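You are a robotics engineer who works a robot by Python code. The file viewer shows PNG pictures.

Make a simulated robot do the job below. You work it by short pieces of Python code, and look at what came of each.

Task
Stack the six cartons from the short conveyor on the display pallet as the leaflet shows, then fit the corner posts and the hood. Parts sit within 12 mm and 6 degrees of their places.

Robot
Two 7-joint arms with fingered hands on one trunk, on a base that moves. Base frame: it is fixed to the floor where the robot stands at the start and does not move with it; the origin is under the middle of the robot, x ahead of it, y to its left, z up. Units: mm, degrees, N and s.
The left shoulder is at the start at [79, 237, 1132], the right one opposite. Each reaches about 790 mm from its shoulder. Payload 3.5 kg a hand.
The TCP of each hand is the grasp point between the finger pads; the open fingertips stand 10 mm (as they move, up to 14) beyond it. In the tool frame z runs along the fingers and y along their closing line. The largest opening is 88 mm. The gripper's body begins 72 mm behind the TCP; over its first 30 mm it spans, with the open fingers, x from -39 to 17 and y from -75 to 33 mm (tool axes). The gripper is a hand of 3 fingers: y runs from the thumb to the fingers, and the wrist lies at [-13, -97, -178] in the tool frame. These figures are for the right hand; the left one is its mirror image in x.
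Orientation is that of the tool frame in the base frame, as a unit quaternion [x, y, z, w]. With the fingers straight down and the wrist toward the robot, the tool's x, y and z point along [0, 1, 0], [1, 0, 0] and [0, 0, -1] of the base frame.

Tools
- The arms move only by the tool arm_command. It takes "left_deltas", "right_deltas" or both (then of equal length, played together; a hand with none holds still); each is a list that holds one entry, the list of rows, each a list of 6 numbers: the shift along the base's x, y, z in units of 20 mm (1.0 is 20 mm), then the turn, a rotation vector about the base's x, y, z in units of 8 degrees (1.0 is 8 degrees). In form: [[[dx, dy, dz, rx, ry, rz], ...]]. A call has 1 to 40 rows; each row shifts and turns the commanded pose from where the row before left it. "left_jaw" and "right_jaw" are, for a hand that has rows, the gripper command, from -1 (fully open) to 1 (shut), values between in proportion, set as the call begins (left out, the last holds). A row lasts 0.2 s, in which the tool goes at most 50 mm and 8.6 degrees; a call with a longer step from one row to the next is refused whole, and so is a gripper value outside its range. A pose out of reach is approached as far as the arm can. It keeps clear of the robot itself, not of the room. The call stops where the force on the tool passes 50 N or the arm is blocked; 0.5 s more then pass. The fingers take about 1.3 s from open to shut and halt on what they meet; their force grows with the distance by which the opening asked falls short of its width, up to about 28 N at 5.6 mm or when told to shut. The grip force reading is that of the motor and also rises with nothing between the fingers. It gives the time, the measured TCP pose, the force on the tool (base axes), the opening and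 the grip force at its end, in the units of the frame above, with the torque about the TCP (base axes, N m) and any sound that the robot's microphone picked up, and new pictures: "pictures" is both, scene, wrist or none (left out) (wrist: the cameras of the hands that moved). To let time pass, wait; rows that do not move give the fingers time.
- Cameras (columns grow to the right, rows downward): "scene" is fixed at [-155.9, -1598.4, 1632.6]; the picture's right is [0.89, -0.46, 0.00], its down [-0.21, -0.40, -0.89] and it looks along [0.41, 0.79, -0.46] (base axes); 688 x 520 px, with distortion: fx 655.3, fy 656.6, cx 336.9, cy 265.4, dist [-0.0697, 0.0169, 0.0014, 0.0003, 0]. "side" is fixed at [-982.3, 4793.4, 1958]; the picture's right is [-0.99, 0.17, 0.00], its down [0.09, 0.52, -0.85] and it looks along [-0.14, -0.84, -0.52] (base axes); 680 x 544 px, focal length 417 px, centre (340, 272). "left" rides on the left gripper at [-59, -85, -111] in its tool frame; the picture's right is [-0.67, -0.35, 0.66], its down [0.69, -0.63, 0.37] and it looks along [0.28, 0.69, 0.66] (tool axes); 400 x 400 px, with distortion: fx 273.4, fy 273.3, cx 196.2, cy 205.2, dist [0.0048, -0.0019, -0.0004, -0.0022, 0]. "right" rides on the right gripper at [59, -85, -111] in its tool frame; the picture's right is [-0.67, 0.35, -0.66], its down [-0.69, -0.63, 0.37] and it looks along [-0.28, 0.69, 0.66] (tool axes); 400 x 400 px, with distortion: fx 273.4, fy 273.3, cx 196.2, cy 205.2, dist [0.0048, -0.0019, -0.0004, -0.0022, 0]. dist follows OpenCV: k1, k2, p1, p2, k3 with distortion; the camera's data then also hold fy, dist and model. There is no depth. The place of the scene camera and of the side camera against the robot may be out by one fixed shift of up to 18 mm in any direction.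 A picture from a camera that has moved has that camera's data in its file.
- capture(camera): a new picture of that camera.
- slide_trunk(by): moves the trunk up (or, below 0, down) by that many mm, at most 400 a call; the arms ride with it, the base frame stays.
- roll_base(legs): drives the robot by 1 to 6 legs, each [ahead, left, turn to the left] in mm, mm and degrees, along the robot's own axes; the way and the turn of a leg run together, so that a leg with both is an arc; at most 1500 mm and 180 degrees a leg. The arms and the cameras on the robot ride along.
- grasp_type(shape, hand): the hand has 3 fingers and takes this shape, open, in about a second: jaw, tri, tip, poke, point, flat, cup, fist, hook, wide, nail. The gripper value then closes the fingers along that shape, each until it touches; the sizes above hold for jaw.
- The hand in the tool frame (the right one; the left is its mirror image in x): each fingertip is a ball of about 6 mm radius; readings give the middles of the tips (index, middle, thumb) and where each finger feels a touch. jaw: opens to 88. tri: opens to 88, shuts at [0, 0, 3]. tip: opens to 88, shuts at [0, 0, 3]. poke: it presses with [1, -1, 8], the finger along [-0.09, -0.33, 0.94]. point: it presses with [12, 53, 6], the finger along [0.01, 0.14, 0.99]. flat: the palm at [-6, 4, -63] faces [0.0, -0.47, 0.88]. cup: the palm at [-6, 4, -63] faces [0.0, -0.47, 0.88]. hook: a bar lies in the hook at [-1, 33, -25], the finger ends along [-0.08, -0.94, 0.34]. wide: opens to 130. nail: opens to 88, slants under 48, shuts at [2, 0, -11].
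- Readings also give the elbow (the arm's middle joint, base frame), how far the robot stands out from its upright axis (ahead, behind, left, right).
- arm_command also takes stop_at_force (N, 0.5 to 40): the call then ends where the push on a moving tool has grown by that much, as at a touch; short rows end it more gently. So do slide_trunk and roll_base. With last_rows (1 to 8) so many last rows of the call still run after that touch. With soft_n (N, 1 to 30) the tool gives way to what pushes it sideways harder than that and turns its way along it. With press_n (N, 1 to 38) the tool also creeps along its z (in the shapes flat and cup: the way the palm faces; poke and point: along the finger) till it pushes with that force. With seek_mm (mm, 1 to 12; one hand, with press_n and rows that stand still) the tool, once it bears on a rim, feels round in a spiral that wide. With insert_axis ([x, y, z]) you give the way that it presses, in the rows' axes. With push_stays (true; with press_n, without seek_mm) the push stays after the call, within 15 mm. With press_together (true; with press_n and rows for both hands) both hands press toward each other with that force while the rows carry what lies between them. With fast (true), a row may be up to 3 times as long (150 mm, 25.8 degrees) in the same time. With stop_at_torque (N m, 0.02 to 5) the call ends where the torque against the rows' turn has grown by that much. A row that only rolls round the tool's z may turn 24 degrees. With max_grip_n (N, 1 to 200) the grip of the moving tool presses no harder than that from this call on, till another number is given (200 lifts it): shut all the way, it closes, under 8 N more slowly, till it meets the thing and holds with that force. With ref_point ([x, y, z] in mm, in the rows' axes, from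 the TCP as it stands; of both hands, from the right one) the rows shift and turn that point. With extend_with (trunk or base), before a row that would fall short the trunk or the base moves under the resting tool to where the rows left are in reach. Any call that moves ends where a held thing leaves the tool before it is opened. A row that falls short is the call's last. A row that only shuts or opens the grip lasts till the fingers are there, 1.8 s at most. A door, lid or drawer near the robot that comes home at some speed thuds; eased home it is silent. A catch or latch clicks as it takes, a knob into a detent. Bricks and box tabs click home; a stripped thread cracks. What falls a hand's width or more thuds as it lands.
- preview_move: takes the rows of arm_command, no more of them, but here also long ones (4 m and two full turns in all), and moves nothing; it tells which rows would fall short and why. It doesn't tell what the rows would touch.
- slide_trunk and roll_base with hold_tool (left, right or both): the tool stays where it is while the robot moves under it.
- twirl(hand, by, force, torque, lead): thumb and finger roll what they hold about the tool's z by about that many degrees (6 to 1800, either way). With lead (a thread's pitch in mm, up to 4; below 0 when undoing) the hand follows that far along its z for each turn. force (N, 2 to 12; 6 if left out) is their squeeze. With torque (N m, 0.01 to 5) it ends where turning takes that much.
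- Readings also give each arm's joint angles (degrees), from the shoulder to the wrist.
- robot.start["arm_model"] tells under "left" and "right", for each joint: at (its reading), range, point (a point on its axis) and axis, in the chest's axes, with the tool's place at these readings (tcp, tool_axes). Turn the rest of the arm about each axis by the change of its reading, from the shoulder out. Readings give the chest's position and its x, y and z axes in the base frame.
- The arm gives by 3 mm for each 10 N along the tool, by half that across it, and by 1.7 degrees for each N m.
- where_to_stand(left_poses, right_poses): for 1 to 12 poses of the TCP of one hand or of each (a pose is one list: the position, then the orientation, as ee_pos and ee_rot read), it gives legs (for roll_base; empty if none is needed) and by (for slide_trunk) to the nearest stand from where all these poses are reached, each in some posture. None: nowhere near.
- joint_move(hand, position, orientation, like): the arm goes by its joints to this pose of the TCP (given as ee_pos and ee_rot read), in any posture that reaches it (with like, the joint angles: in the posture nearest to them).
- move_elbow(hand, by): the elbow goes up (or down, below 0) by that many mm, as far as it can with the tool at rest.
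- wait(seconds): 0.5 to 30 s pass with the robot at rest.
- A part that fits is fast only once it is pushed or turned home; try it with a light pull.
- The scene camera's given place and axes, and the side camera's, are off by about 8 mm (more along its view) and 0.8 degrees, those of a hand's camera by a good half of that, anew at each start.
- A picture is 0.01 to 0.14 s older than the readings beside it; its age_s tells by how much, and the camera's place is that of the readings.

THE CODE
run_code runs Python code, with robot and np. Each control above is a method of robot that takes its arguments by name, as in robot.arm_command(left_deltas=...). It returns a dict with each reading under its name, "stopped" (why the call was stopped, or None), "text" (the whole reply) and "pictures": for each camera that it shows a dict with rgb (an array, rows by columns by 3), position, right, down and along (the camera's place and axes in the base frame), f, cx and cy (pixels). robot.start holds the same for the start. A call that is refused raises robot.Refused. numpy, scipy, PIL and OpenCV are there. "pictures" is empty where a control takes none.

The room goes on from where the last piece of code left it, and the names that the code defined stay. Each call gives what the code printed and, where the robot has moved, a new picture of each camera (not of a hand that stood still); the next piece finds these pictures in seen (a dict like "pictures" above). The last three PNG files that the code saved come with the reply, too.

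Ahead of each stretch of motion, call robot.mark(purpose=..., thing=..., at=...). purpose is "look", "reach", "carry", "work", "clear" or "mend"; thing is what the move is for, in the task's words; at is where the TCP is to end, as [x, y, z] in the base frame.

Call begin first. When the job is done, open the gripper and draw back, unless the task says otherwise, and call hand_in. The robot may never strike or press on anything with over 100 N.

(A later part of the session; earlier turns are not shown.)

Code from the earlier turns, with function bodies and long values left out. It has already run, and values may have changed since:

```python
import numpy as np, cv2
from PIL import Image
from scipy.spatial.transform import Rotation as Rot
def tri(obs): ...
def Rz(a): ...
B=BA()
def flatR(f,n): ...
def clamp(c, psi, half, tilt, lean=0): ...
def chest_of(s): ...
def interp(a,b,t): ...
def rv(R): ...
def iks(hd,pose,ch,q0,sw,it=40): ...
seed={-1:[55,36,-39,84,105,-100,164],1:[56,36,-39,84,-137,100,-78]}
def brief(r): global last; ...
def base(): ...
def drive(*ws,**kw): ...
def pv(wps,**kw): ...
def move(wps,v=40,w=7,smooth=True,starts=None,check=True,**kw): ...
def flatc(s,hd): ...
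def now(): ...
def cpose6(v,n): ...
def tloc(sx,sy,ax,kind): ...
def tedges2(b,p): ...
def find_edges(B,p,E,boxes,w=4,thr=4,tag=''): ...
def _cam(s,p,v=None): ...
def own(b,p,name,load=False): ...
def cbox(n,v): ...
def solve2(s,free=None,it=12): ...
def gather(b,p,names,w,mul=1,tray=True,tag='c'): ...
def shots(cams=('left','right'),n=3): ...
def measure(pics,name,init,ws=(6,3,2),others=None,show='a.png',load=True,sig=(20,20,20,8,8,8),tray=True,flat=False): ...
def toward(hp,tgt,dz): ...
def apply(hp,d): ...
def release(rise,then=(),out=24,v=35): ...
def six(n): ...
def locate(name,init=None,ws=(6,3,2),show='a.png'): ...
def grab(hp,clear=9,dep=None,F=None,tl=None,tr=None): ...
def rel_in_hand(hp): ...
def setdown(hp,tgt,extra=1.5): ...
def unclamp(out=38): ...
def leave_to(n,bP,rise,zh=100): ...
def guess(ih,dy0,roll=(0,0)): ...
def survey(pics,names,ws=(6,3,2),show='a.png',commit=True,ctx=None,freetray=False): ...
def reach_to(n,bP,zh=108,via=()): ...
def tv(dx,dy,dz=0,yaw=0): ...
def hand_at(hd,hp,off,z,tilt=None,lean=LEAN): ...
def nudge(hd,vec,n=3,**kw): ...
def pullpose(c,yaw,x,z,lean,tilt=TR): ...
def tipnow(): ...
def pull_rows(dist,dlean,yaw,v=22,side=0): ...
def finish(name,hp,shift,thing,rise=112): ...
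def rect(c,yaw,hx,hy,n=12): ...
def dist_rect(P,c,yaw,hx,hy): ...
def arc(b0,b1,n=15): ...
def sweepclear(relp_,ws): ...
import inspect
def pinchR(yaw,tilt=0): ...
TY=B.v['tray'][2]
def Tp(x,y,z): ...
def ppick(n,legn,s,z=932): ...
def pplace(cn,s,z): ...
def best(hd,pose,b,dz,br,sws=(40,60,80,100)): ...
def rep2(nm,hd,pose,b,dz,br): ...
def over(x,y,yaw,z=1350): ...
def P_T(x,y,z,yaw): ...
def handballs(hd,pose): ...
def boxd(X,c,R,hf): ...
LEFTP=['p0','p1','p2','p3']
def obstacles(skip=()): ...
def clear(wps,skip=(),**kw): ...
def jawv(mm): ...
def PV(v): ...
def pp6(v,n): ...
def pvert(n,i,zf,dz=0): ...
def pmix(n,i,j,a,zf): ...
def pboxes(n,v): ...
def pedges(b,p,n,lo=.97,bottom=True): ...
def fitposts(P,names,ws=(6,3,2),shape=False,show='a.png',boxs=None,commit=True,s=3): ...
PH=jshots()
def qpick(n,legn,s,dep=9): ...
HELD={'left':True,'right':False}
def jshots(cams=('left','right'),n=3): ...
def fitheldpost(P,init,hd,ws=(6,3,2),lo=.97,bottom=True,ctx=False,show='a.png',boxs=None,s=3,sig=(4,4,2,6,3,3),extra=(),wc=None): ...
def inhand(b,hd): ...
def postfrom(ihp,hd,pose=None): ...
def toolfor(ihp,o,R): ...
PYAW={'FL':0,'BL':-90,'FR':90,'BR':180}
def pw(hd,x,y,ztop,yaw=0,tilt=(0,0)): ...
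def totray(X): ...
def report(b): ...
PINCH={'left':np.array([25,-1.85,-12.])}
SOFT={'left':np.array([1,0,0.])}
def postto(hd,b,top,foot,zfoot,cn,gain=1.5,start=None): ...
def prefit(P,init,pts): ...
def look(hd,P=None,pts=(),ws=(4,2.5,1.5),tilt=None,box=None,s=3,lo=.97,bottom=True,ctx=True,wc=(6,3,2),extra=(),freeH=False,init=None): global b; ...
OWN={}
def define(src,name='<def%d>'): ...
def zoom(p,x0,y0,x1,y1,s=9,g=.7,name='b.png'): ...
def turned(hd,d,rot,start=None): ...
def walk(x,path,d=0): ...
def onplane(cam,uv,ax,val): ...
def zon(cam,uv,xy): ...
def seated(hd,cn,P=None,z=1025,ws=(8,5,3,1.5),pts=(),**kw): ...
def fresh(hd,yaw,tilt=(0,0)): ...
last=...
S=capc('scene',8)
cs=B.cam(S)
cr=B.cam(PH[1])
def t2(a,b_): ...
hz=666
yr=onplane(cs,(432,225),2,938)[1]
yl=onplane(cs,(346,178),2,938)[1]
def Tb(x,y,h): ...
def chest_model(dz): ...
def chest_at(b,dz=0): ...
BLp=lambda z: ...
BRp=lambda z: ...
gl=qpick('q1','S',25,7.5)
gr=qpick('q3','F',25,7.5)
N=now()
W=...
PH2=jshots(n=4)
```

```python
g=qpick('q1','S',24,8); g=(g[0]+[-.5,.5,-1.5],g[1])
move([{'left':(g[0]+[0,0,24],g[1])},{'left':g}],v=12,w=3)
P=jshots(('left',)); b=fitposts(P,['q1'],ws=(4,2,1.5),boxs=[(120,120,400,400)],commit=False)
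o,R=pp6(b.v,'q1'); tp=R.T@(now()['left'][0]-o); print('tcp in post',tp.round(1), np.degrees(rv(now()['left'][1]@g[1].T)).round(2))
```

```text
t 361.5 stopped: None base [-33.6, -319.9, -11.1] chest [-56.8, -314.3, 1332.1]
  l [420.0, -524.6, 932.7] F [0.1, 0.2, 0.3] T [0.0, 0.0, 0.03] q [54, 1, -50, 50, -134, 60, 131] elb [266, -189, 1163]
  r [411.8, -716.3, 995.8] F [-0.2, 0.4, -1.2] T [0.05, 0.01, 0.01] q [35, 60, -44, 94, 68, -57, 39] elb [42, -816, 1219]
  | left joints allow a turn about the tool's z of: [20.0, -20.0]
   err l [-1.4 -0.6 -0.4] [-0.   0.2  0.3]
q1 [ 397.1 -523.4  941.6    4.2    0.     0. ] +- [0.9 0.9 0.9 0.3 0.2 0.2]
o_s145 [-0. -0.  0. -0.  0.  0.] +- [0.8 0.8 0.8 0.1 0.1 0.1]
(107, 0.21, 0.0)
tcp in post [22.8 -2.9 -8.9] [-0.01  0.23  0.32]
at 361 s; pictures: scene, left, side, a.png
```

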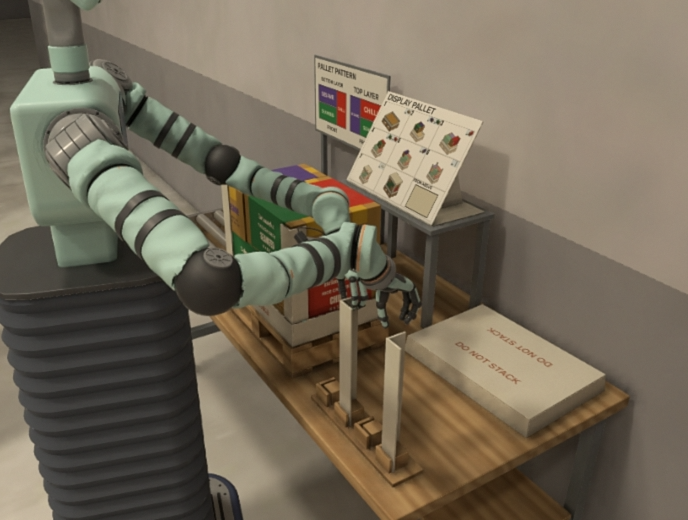

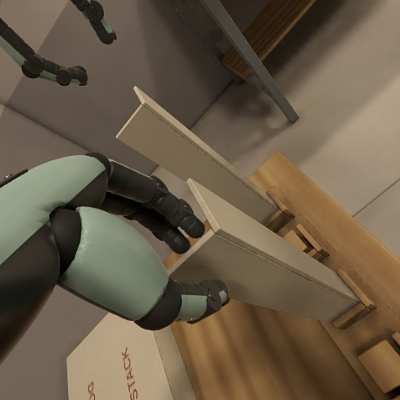

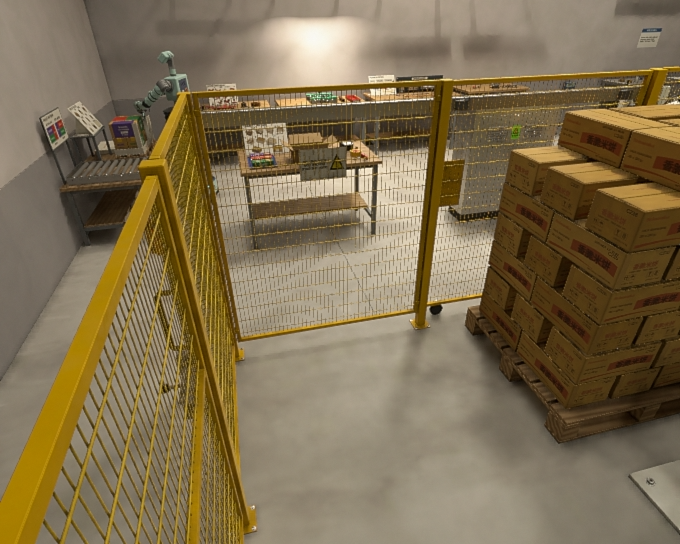

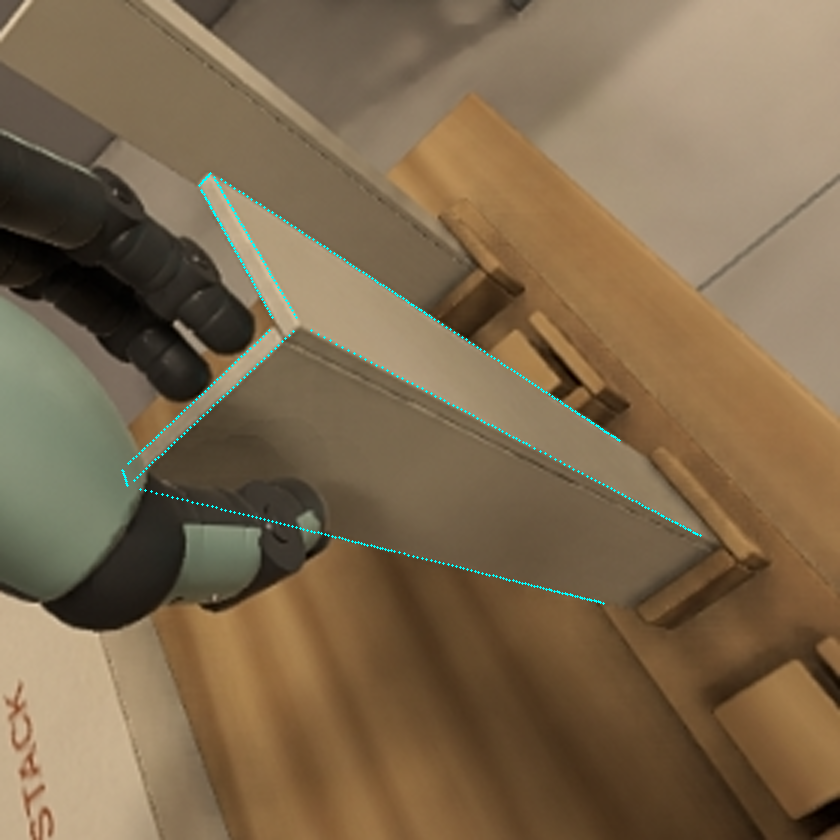

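```python
r=robot.arm_command(left_deltas=[[[0]*6]*2],left_jaw=1,max_grip_n=16); brief(r); print(r['left_fingertips'],r['left_opening'],r['left_grip_force'])
assert len(r.get('left_touch',[]))==3
HELD['left']=True; PINCH['left']=np.array([23,-1.85,-12.])
robot.mark(purpose='carry',thing='corner post',at=BLp(1042)[0].round().tolist())
g=now()['left']; move([{'left':(g[0]+[0,0,160],g[1])}],v=22)
LEFTP.remove('p1')
P=jshots(('left',),n=4); _=zoom(P[0],130,130,400,400,s=3,g=.9)
P=look('left',P,init=fresh('left',TY+3,(3.5,-1)),ws=(9,6,3,1.5),ctx=False)
```

```text
t 363.4 stopped: None base [-33.6, -319.9, -11.1] chest [-56.5, -314.4, 1332.1]
  l [420.3, -524.6, 932.5] F [-0.7, -0.3, 1.3] T [0.0, -0.04, 0.02] q [54, 1, -50, 50, -134, 60, 131] elb [266, -191, 1163]
  r [412.0, -716.2, 995.8] F [0.5, -0.2, 1.2] T [-0.03, 0.0, 0.02] q [35, 60, -44, 94, 68, -57, 39] elb [42, -816, 1219]
  | left_touch: [[-6.0, 0.4, 3.2], [7.9, -0.7, 3.2], [-0.8, -4.2, 1.9]]
  | left joints allow a turn about the tool's z of: [20.0, -20.0]
[[-6.5, 4.5, 2.6], [8.1, 3.4, 3.1], [-0.4, -7.7, 2.3]] 0.8 16.1
t 365.7 stopped: None base [-33.6, -319.9, -11.1] chest [-56.5, -314.3, 1332.1]
  l [420.8, -525.0, 1092.4] F [-0.6, -0.4, -0.5] T [-0.01, -0.05, -0.01] q [66, 11, -49, 71, -136, 79, 144] elb [314, -166, 1223]
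  r [411.9, -716.3, 995.8] F [-0.4, 0.9, 0.3] T [0.0, 0.03, 0.02] q [35, 60, -44, 94, 68, -57, 39] elb [42, -816, 1219]
  | left_touch: [[-2.8, 2.2, 3.1], [9.7, -3.1, 2.2], [-0.1, -3.6, 2.0]]
  | left joints allow a turn about the tool's z of: [40.0, -20.0]
   err l [ 0.5 -0.4 -0.1] [0. 0. 0.]
in hand: tcp in post [ 23.7  -6.9 -11.2] rot [-90.89   2.61  -4.57] (84, 0.43, 0.0) [ 44.4   3.7 312. ]
 TRAY top [-134.  -408.5 1103.2] foot [-121.6 -383.4  792.4] footS [ -77.2 -382.6  794.3] footF [-120.6 -427.6  788.9] yaw 1.09
at 366 s; pictures: scene, left, side, b.png, a.png
```

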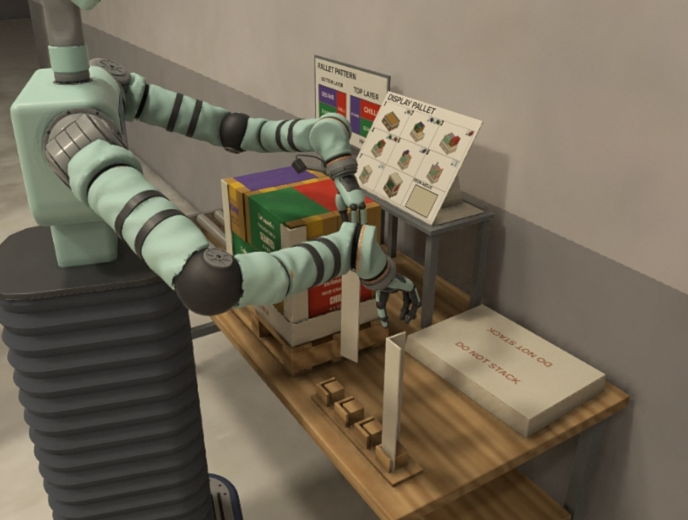

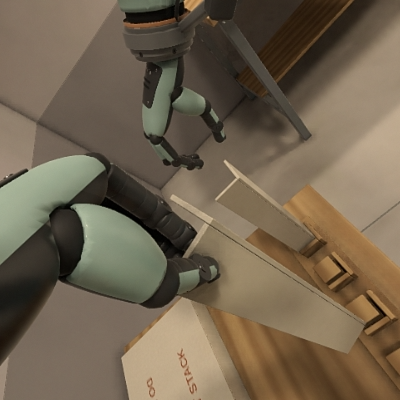

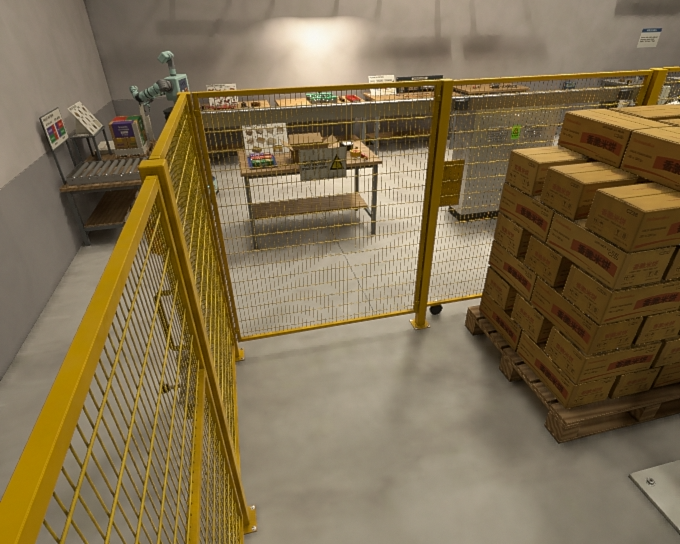

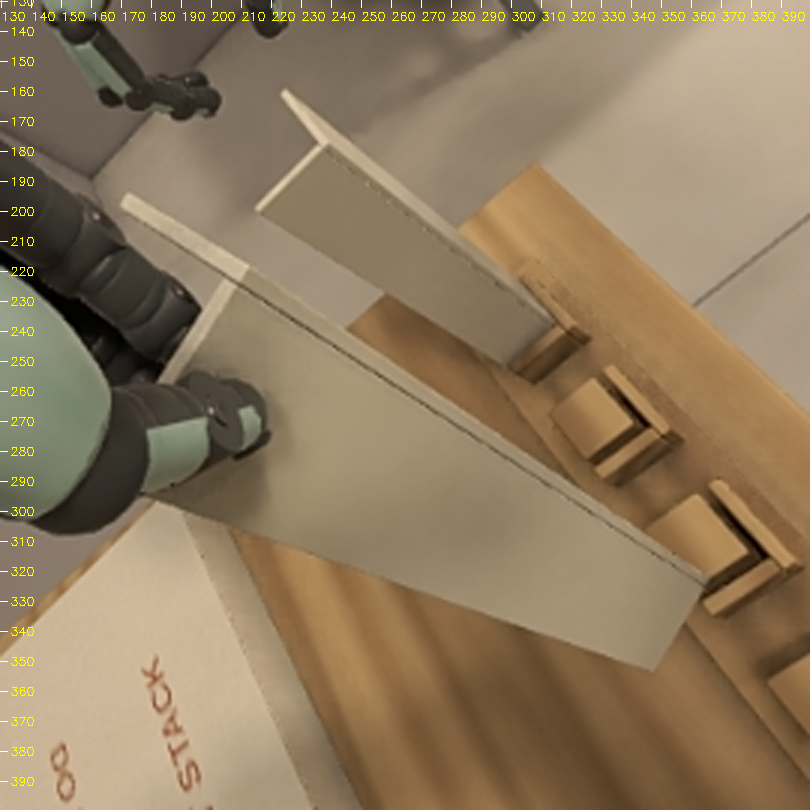

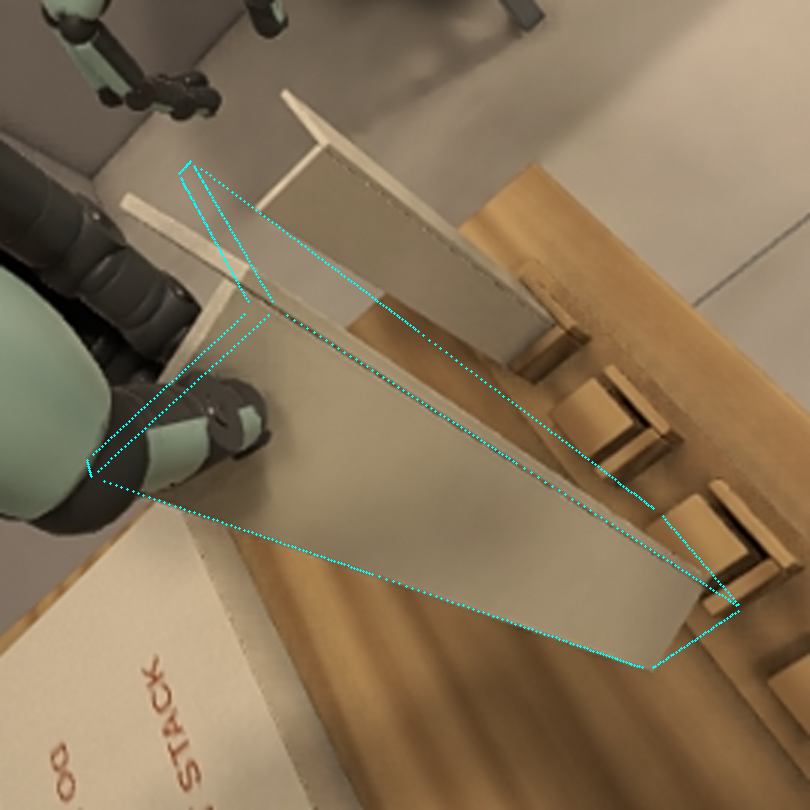

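```python
JLs=np.array([(0,182),(50,158),(98,148),(116,160),(165,186),(198,225),(198,240),(186,254),(214,252),(223,272),(212,287),(180,298),(160,312),(135,310),(58,285),(0,380)])
P[0]['poly']=[JLs]
P=look('left',P,init=fresh('left',TY+25,(3.5,-1)),pts=[(0,0,(213,218.5)),(5,0,(173,194)),(4,0,(169.5,198)),(0,1,(364.5,322)),(1,1,(347.3,353))],ws=(2.5,1.5),ctx=False)
tiles=[zoom(P[0],150,170,230,290,s=4,g=.8,name=None)]
for i in range(2):
    r=robot.wait(seconds=.8); last=r; print(r['time_s'],r['left_fingertips'],r['left_opening'],r['left_grip_force'],r.get('left_touch'))
    P=jshots(('left',),n=3); tiles.append(zoom(P[0],150,170,230,290,s=4,g=.8,name=None))
Image.fromarray(np.hstack(tiles)).save('b.png')
```

```text
in hand: tcp in post [23.6 -2.2 -9.7] rot [-111.16    4.13   -3.04] (96, 0.25, 0.0) [ 44.4   3.7 312. ]
 TRAY top [-132.9 -421.3 1100.6] foot [-119.3 -397.7  789.8] footS [ -78.  -381.6  792.8] footF [-103.  -439.   787.4] yaw 21.36
366.5 [[-1.7, 5.1, 3.0], [8.1, 1.2, 1.4], [-1.3, -7.1, 2.2]] 0.9 16.0 [[-2.4, 1.8, 2.2], [7.3, -1.6, 1.0], [-0.1, -3.9, 2.2]]
367.3 [[-8.0, 1.9, 1.5], [8.1, 4.6, 3.0], [-0.1, -8.2, 2.1]] 0.0 16.3 [[-6.4, -0.6, 1.9], [7.6, -0.5, 2.5], [0.5, -5.2, 1.9]]
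at 367 s; pictures: scene, side, a.png, b.png
```

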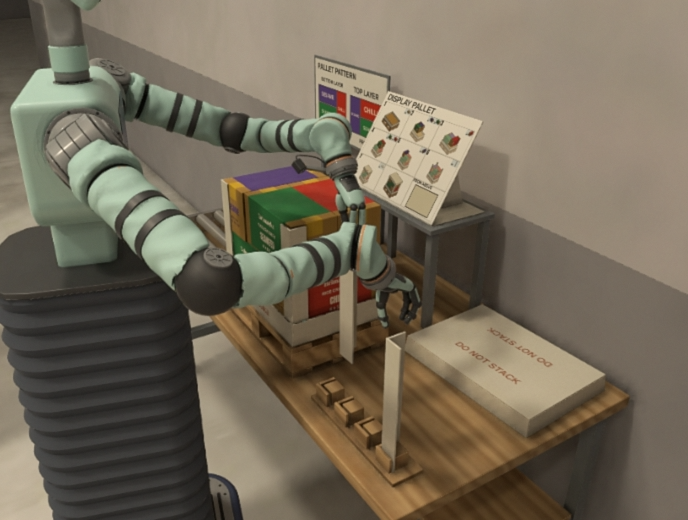

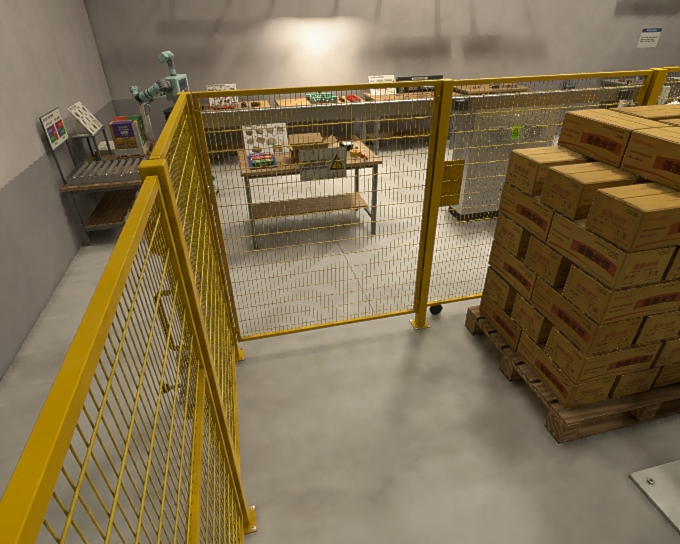

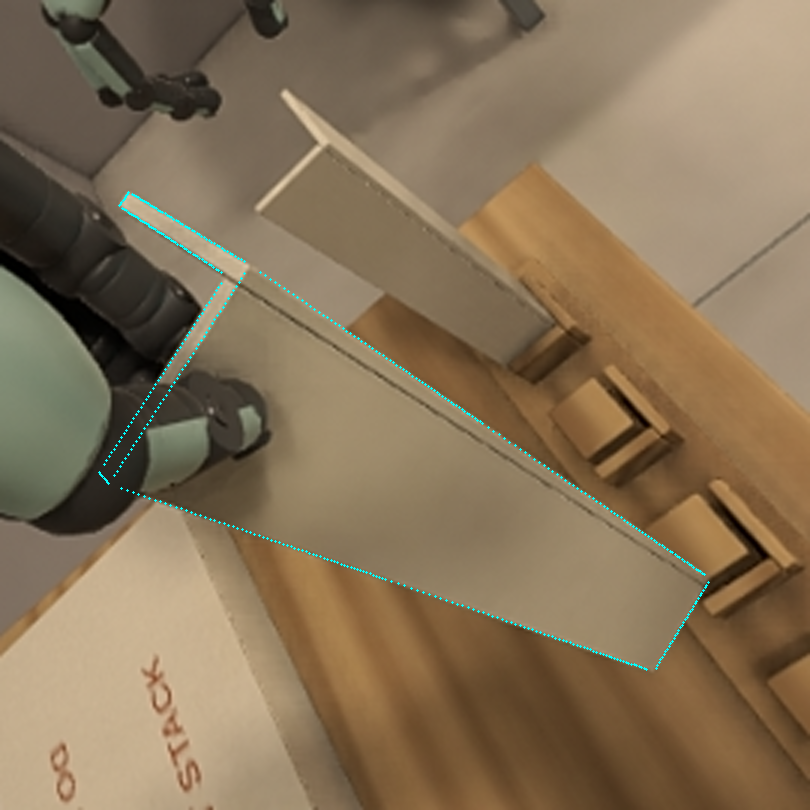

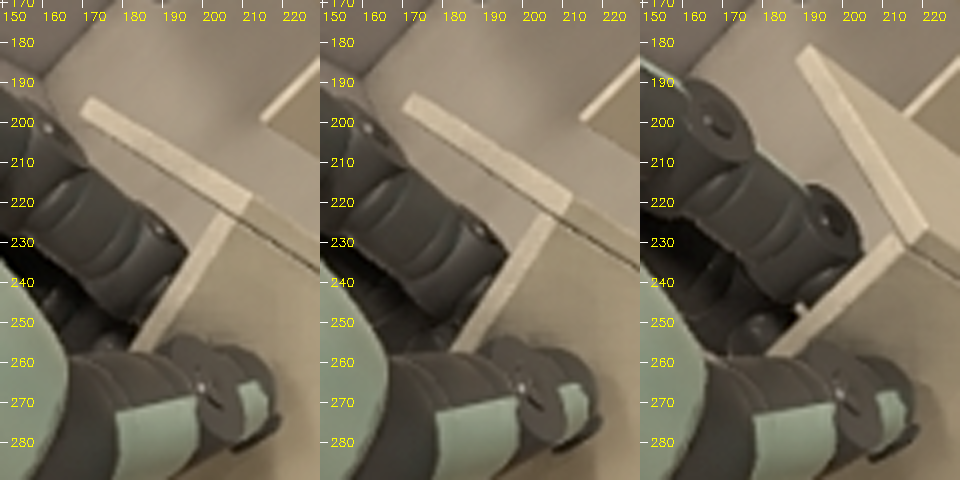

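```python
def hp_(x,y,z,yaw,tilt=(0,0)): return (Tp(x,y,z),Rz(TY)@Rot.from_rotvec(np.radians([tilt[0],tilt[1],0])).as_matrix()@pinchR(yaw))
W=[{'left':hp_(-180,-350,1094,-90)},{'left':hp_(-200,-250,1094,-90,(-2,1))},{'left':hp_(-200,170,1094,-92,(-4,2))},{'left':hp_(-190,275,1094,-100,(-4,2))}]
BLs=Tb(-465,150,-50)
b0=base(); relv=Rz(-b0[2])@(W[-1]['left'][0]-np.r_[b0[:2],0])
pth=[totray(np.r_[a[:2],0]+Rz(a[2])@relv)[:2].round() for a in arc(b0,BLs)]; print(np.array(pth[::max(1,len(pth)//8)]).tolist(),pth[-1],'max base x',max(totray(np.r_[a[:2],0])[0] for a in arc(b0,BLs)))
clear(W,v=32,w=5)
move(W,v=32,w=5)
print(last['left_fingertips'],last['left_grip_force'])
```

```text
[[-190.0, 275.0], [-172.0, 284.0], [-153.0, 291.0], [-135.0, 298.0], [-115.0, 304.0], [-96.0, 310.0], [-76.0, 314.0], [-57.0, 318.0], [-37.0, 320.0], [-17.0, 322.0], [3.0, 323.0], [23.0, 323.0], [43.0, 323.0], [63.0, 321.0], [83.0, 319.0]] [ 83. 319.] max base x -465.0
{}
t 373.4 stopped: None base [-33.6, -319.9, -11.1] chest [-57.2, -309.7, 1333.5]
  l [286.1, 154.4, 1093.9] F [0.3, 0.9, -1.0] T [0.0, 0.0, -0.01] q [-39, 87, 22, 89, -80, 103, 42] elb [37, 218, 1335]
  r [413.0, -714.5, 995.1] F [-0.2, -0.8, 0.4] T [0.0, 0.01, -0.05] q [35, 60, -44, 94, 68, -57, 39] elb [45, -815, 1219]
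  | left_touch: [[-6.4, 1.0, 3.5], [10.0, -1.1, 2.5], [1.4, -4.0, 2.3]]
  | left joints allow a turn about the tool's z of: [360.0, -110.0]
   err l [-0.8 -1.3 -0.1] [-0.  -0.3 -0.3]
[[-5.3, 5.1, 3.2], [9.8, 3.1, 3.2], [1.6, -7.0, 2.1]] 15.7
at 373 s; pictures: scene, left, side
```

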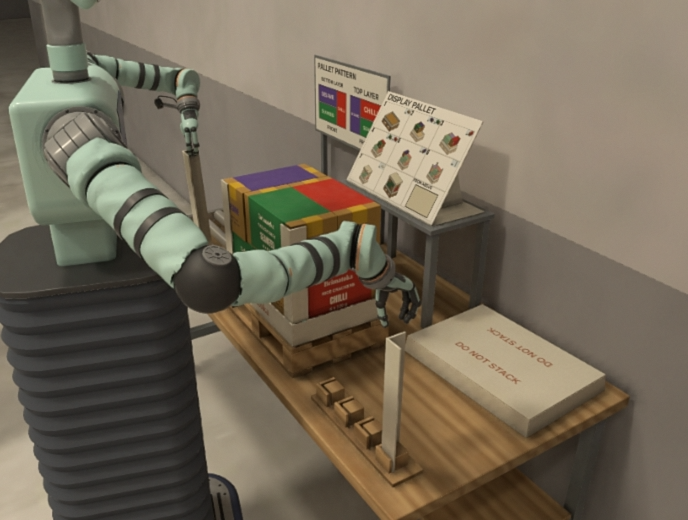

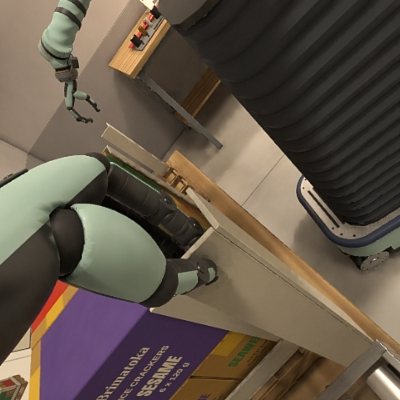

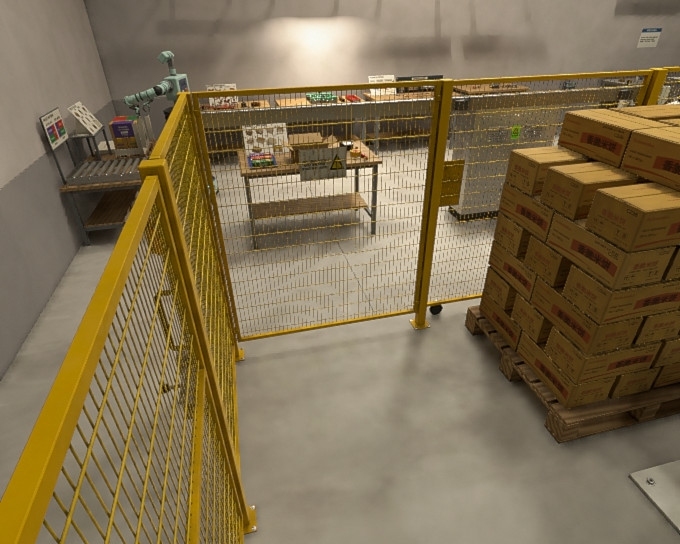

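```python
drive(BLs)
print(totray(now()['left'][0]).round(),last['left_fingertips'])
P=jshots(('left',),n=4); _=zoom(P[0],130,130,400,400,s=3,g=.9)
```

```text
t 376.2 stopped: None base [21.7, 13.8, -44.9] chest [5.6, 34.0, 1332.1]
  l [549.5, 230.2, 1090.9] F [0.6, -0.5, -1.0] T [0.0, -0.01, -0.01] q [-39, 87, 22, 89, -80, 103, 42] elb [377, 418, 1337]
  r [171.5, -563.2, 996.7] F [-0.6, 0.4, 0.0] T [-0.01, 0.03, 0.03] q [35, 60, -44, 94, 68, -57, 39] elb [-190, -444, 1224]
  | left_touch: [[-6.7, 0.7, 2.6], [8.0, -1.2, 1.6], [1.4, -4.2, 2.9]]
[  78.  329. 1091.] [[-5.3, 5.1, 3.2], [8.0, 2.9, 2.3], [0.1, -6.0, 2.3]]
at 376 s; pictures: scene, right, left, side, b.png
```

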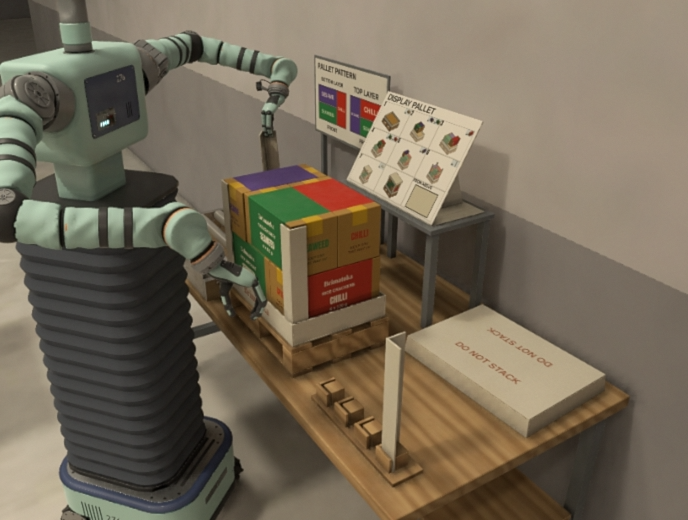

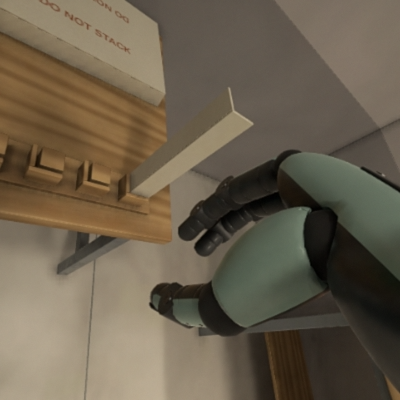

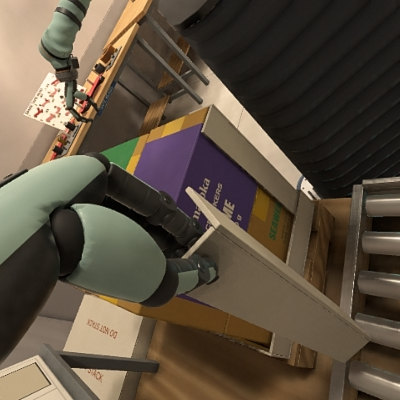

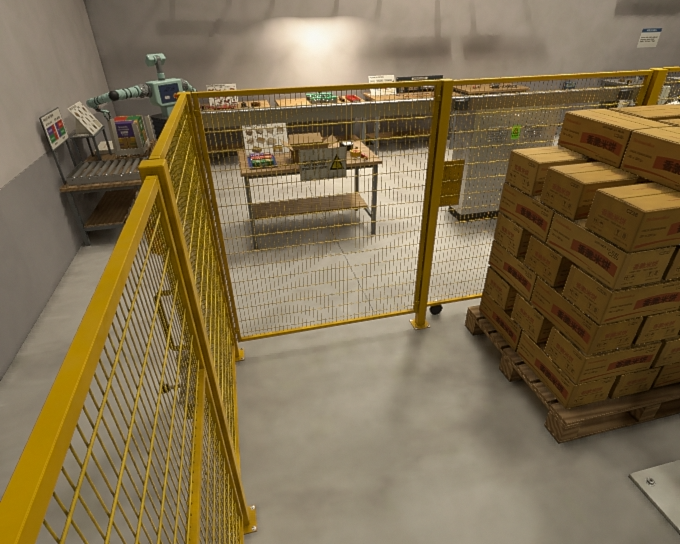

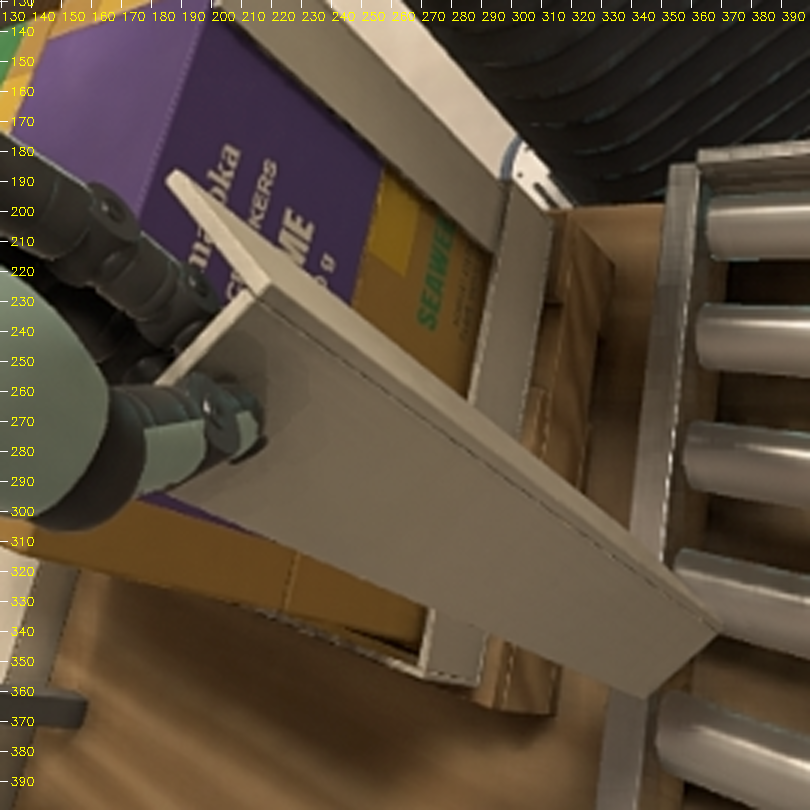

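```python
JLs=np.array([(0,182),(50,158),(98,148),(116,160),(168,185),(204,222),(205,240),(188,254),(214,252),(223,272),(212,287),(180,298),(160,312),(135,310),(58,285),(0,380)])
P[0]['poly']=[JLs]; OWN['left']=np.zeros(6)
P=look('left',P,init=fresh('left',TY-44+7,(1,-1)),pts=[(0,0,(220,224.5)),(5,0,(188.5,186)),(0,1,(370,339.5)),(1,1,(345,362))],ws=(2.5,1.5),wc=(10,6,3,2),extra=('FL','FR'),box=(0,0,400,400),s=2)
```

```text
in hand: tcp in post [ 23.2  -3.4 -12.1] rot [-97.55   5.22  -5.61] (128, 0.14, 0.0) [ 44.4   3.7 312. ]
cam [-0.9  1.2  2.3  0.2  0.  -0.1] (72, 0.24, 0.0) world-reading [ 1.3 -2.3 -1.4]
 TRAY top [  61.2  342.9 1100.2] foot [ 82.6 338.1 789. ] footS [118.4 312.  791.8] footF [ 56.5 302.2 787.7] yaw -36.05
at 376 s; pictures: a.png
```

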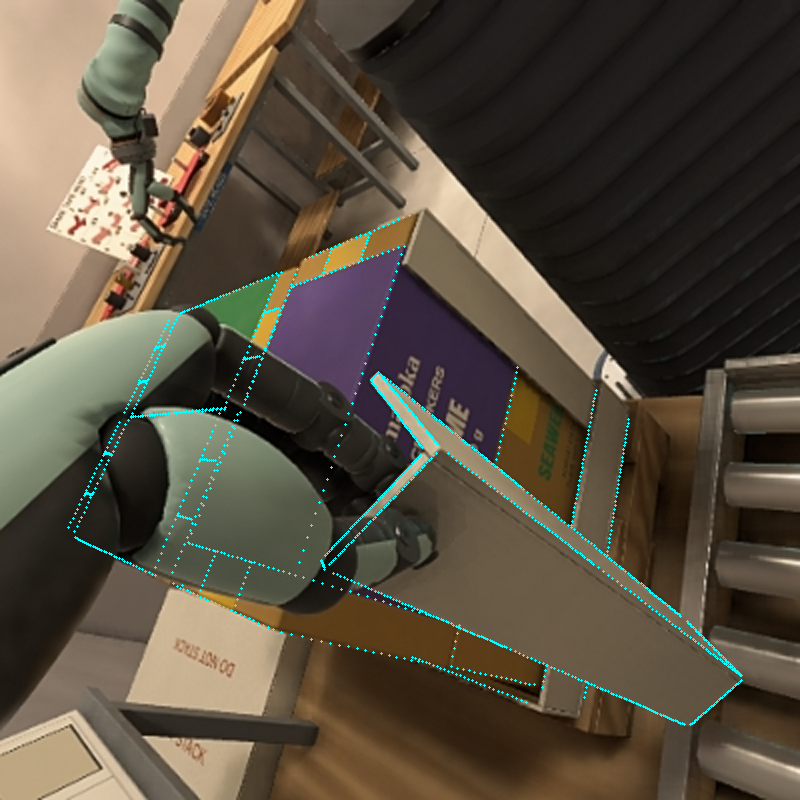

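```python
def postto(hd,b,top,foot,zfoot,cn,gain=1.5,gain2=1.,yaw=0,start=None):
    o,R=pp6(b.v,'hq'); H=b.v['pst'][2]
    u=np.r_[np.array(top,float)-np.array(foot,float),H]; u/=np.linalg.norm(u)
    Rt=Rz(TY)@Rot.from_rotvec([-u[1],u[0],0]).as_matrix()@Rz(PYAW[cn]+yaw); ot=Tp(top[0],top[1],zfoot+H)
    y0=np.degrees(np.arctan2(R[1,0],R[0,0])); y1=np.degrees(np.arctan2(Rt[1,0],Rt[0,0])); Ry=Rz(y1-y0)
    w=rv(Rt@(Ry@R).T); ax=Rt@SOFT[hd]; ax2=np.cross([0,0,1],ax); w=w+(gain-1)*(w@ax)*ax+(gain2-1)*(w@ax2)*ax2
    pt,Rh=start or now()[hd]; d=(ot+Rt@PINCH[hd])-(o+R@PINCH[hd])
    print(' shift',d.round(1),'tilt',(Rz(-TY)@np.degrees(w)).round(1),'yaw',round((y1-y0+180)%360-180,1))
    return {hd:(pt+d,Rot.from_rotvec(w).as_matrix()@Ry@Rh)}
w2=postto('left',b,(151,218),(151,218),786,'BL',1.4,1.3)
g=now()['left']; w1={'left':(Tp(150,265,1092),interp(g,w2['left'],.75)[1])}
clear([w1,w2],v=22,w=5)
move([w1,w2],v=22,w=5)
P=jshots(('left',),n=4); _=zoom(P[0],130,130,400,400,s=3,g=.8)
```

```text
shift [  79.8 -126.8   -3.7] tilt [ 4.8  2.2 -0.1] yaw -53.9
{}
t 379.2 stopped: None base [21.6, 13.7, -44.9] chest [3.8, 32.1, 1333.5]
  l [628.3, 102.0, 1089.7] F [0.0, -0.7, -1.0] T [-0.01, -0.02, 0.01] q [58, 73, -70, 55, -125, 153, -25] elb [506, 218, 1321]
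  r [169.7, -565.1, 994.8] F [0.1, -0.1, 0.5] T [0.0, 0.0, 0.01] q [35, 60, -44, 94, 68, -57, 39] elb [-193, -444, 1220]
  | left_touch: [[-6.3, 1.2, 3.2], [7.0, -0.6, 2.2], [-0.1, -3.7, 1.9]]
  | left joints allow a turn about the tool's z of: [220.0, -150.0]
   err l [-1.  -1.4  2.5] [-0.2  0.   0. ]
at 379 s; pictures: scene, left, side, b.png
```

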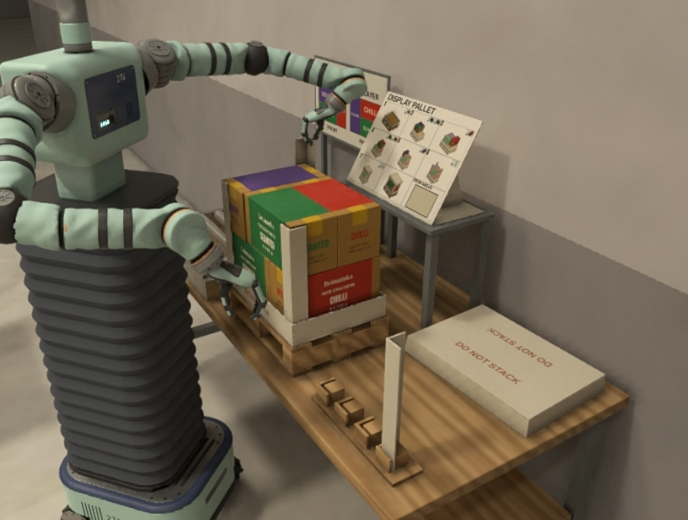

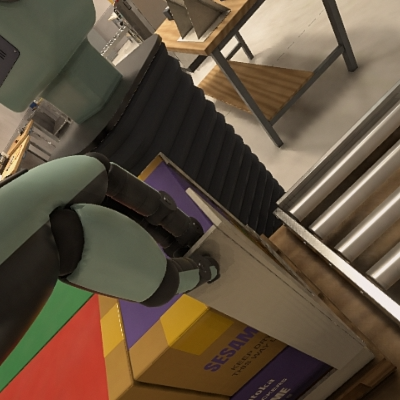

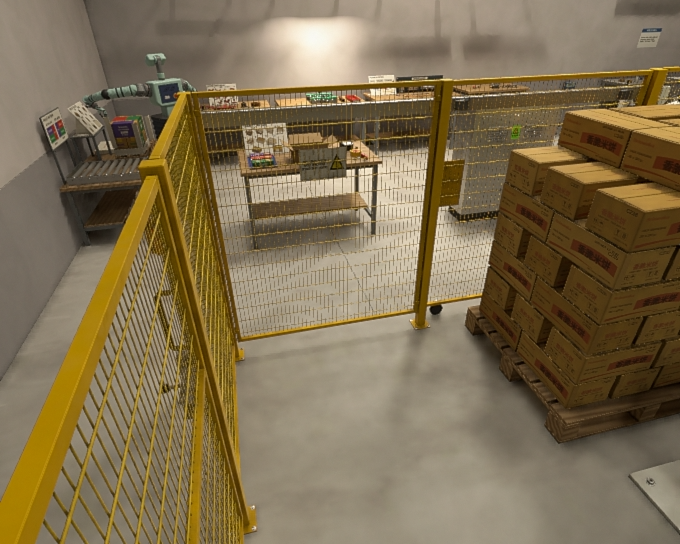

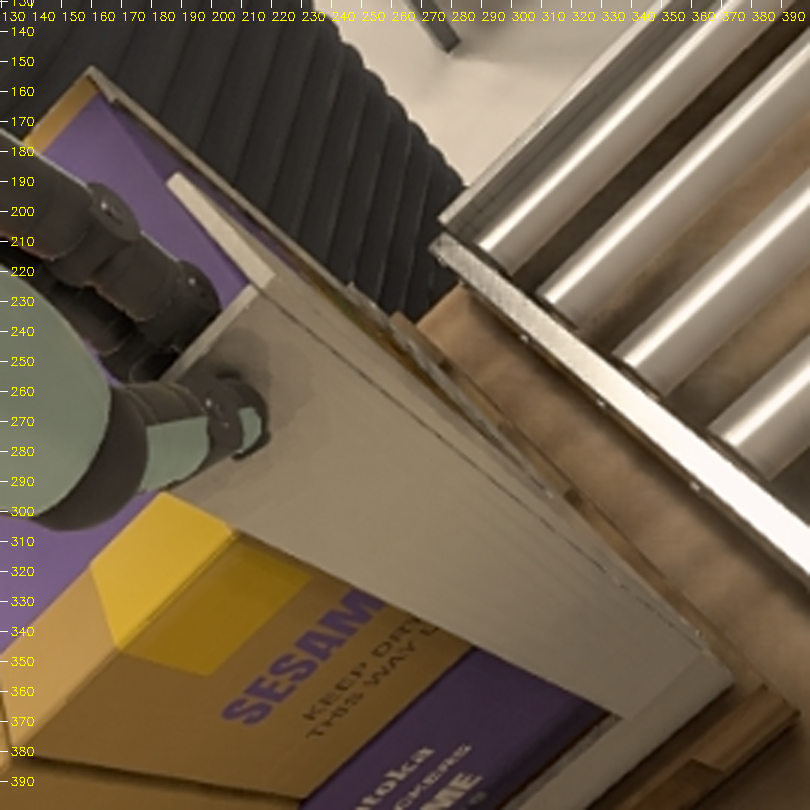

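```python
P=look('left',P,init=fresh('left',TY-90),pts=[(0,0,(221,223)),(5,0,(189,187)),(0,1,(365,345.5)),(1,1,(337.5,369.5))],ws=(2,1.5),wc=(6,3,2),extra=('FL','FR'))
_=zoom(P[0],300,290,400,400,s=8,g=.7)
for sw in (90,100,110,120,130): print(sw,[np.round(a).astype(int).tolist() if i!=2 else a[3].round().tolist() for i,a in enumerate(iks('left',now()['left'],chest_of(last),last['left_joint angles'],sw))])
```

```text
in hand: tcp in post [ 25.1  -2.6 -10.9] rot [-99.47   7.27  -5.74] (123, 0.18, 0.0) [ 44.4   3.7 312. ]
cam [ 0.9  5.1 -2.5 -0.3  0.4  0.1] (77, 0.29, 0.0) world-reading [ 4.2 -2.6 -0.7]
 TRAY top [ 151.8  217.1 1099.6] foot [146.4 212.8 787.7] footS [148.  168.4 788.3] footF [102.  211.1 788.5] yaw 2.15
90 [[51, 69, -52, 54, -161, 180, -48], 1, [505.0, 220.0, 1295.0], -16]
100 [[57, 72, -66, 54, -130, 156, -28], 0, [508.0, 217.0, 1314.0], 8]
110 [[64, 73, -81, 54, -114, 146, -21], 0, [510.0, 211.0, 1333.0], 18]
120 [[71, 73, -96, 54, -100, 138, -19], 0, [512.0, 203.0, 1351.0], 26]
130 [[78, 72, -111, 54, -88, 132, -18], 0, [513.0, 191.0, 1367.0], 32]
at 379 s; pictures: a.png, b.png
```

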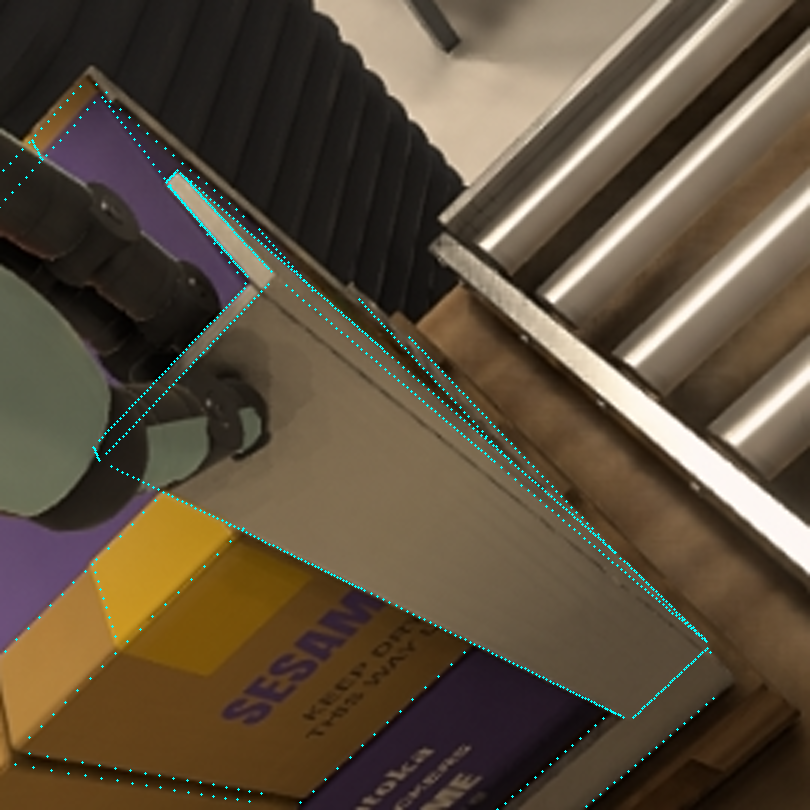

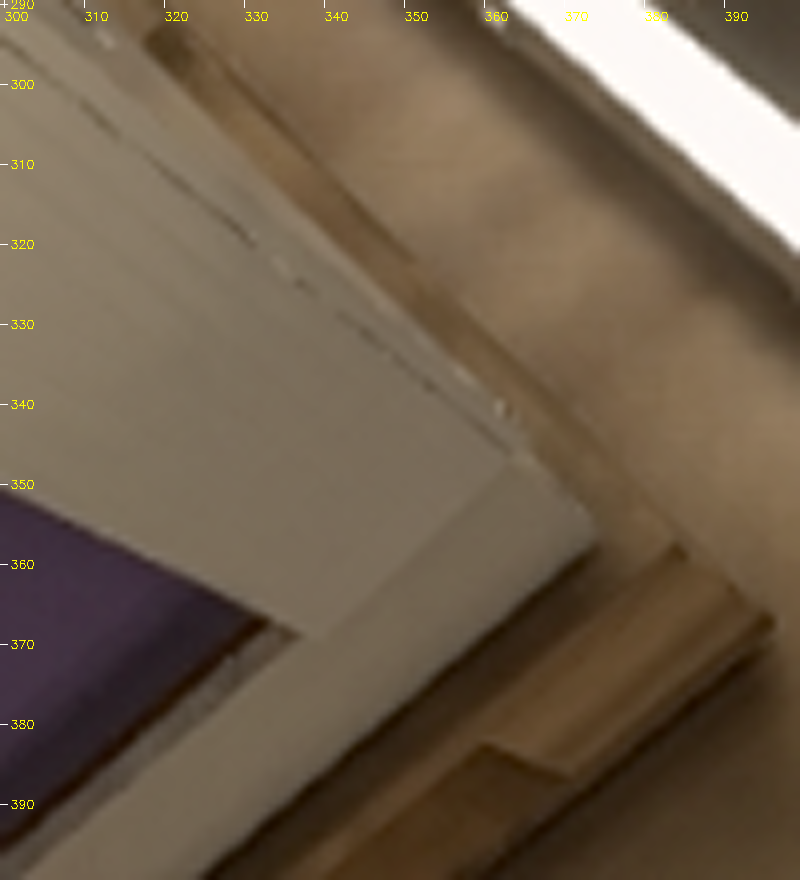

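```python
PINCH['left']=np.array([24,-1.85,-13.])
w=postto('left',b,(138.5,205.5),(134,199),783,'BL',1.2,1.5,yaw=-.2)
move([w],v=5,w=1.2)
P=jshots(('left',),n=6)
_=zoom(P[0],300,290,400,400,s=8,g=.6)
P=look('left',P,ws=(4,2,1.5),wc=(4,3,2),extra=('FL','FR'))
```

```text
shift [-13.3 -12.7  -4.4] tilt [-0.7 -0.3  0. ] yaw -2.4
t 380.7 stopped: None base [21.6, 13.7, -44.9] chest [3.7, 32.4, 1333.5]
  l [614.9, 88.7, 1085.4] F [0.4, -0.2, -1.5] T [-0.01, 0.0, -0.01] q [56, 73, -65, 61, -124, 149, -19] elb [508, 224, 1315]
  r [169.7, -565.0, 994.9] F [0.0, -0.1, 0.4] T [0.01, 0.01, 0.0] q [35, 60, -44, 94, 68, -57, 39] elb [-191, -445, 1220]
  | left_touch: [[-6.2, 2.0, 4.0], [9.7, -1.9, 2.9], [0.4, -3.6, 2.4]]
  | left joints allow a turn about the tool's z of: [220.0, -150.0]
   err l [-0.1 -0.6  0.1] [ 0.1 -0.3  0.1]
in hand: tcp in post [24.4 -3.2 -9.6] rot [-103.17    6.26   -6.42] (115, 0.14, 0.0) [ 44.4   3.7 312. ]
cam [ 0.7  1.7 -1.9  0.1  0.7  0.4] (99, 0.56, 0.0) world-reading [ 2.  -1.6  0.7]
 TRAY top [ 135.2  205.3 1095.8] foot [138.8 205.6 783.9] footS [141.9 161.3 783.9] footF [ 94.5 202.5 783.4] yaw 3.98
at 381 s; pictures: scene, left, side, b.png, a.png
```

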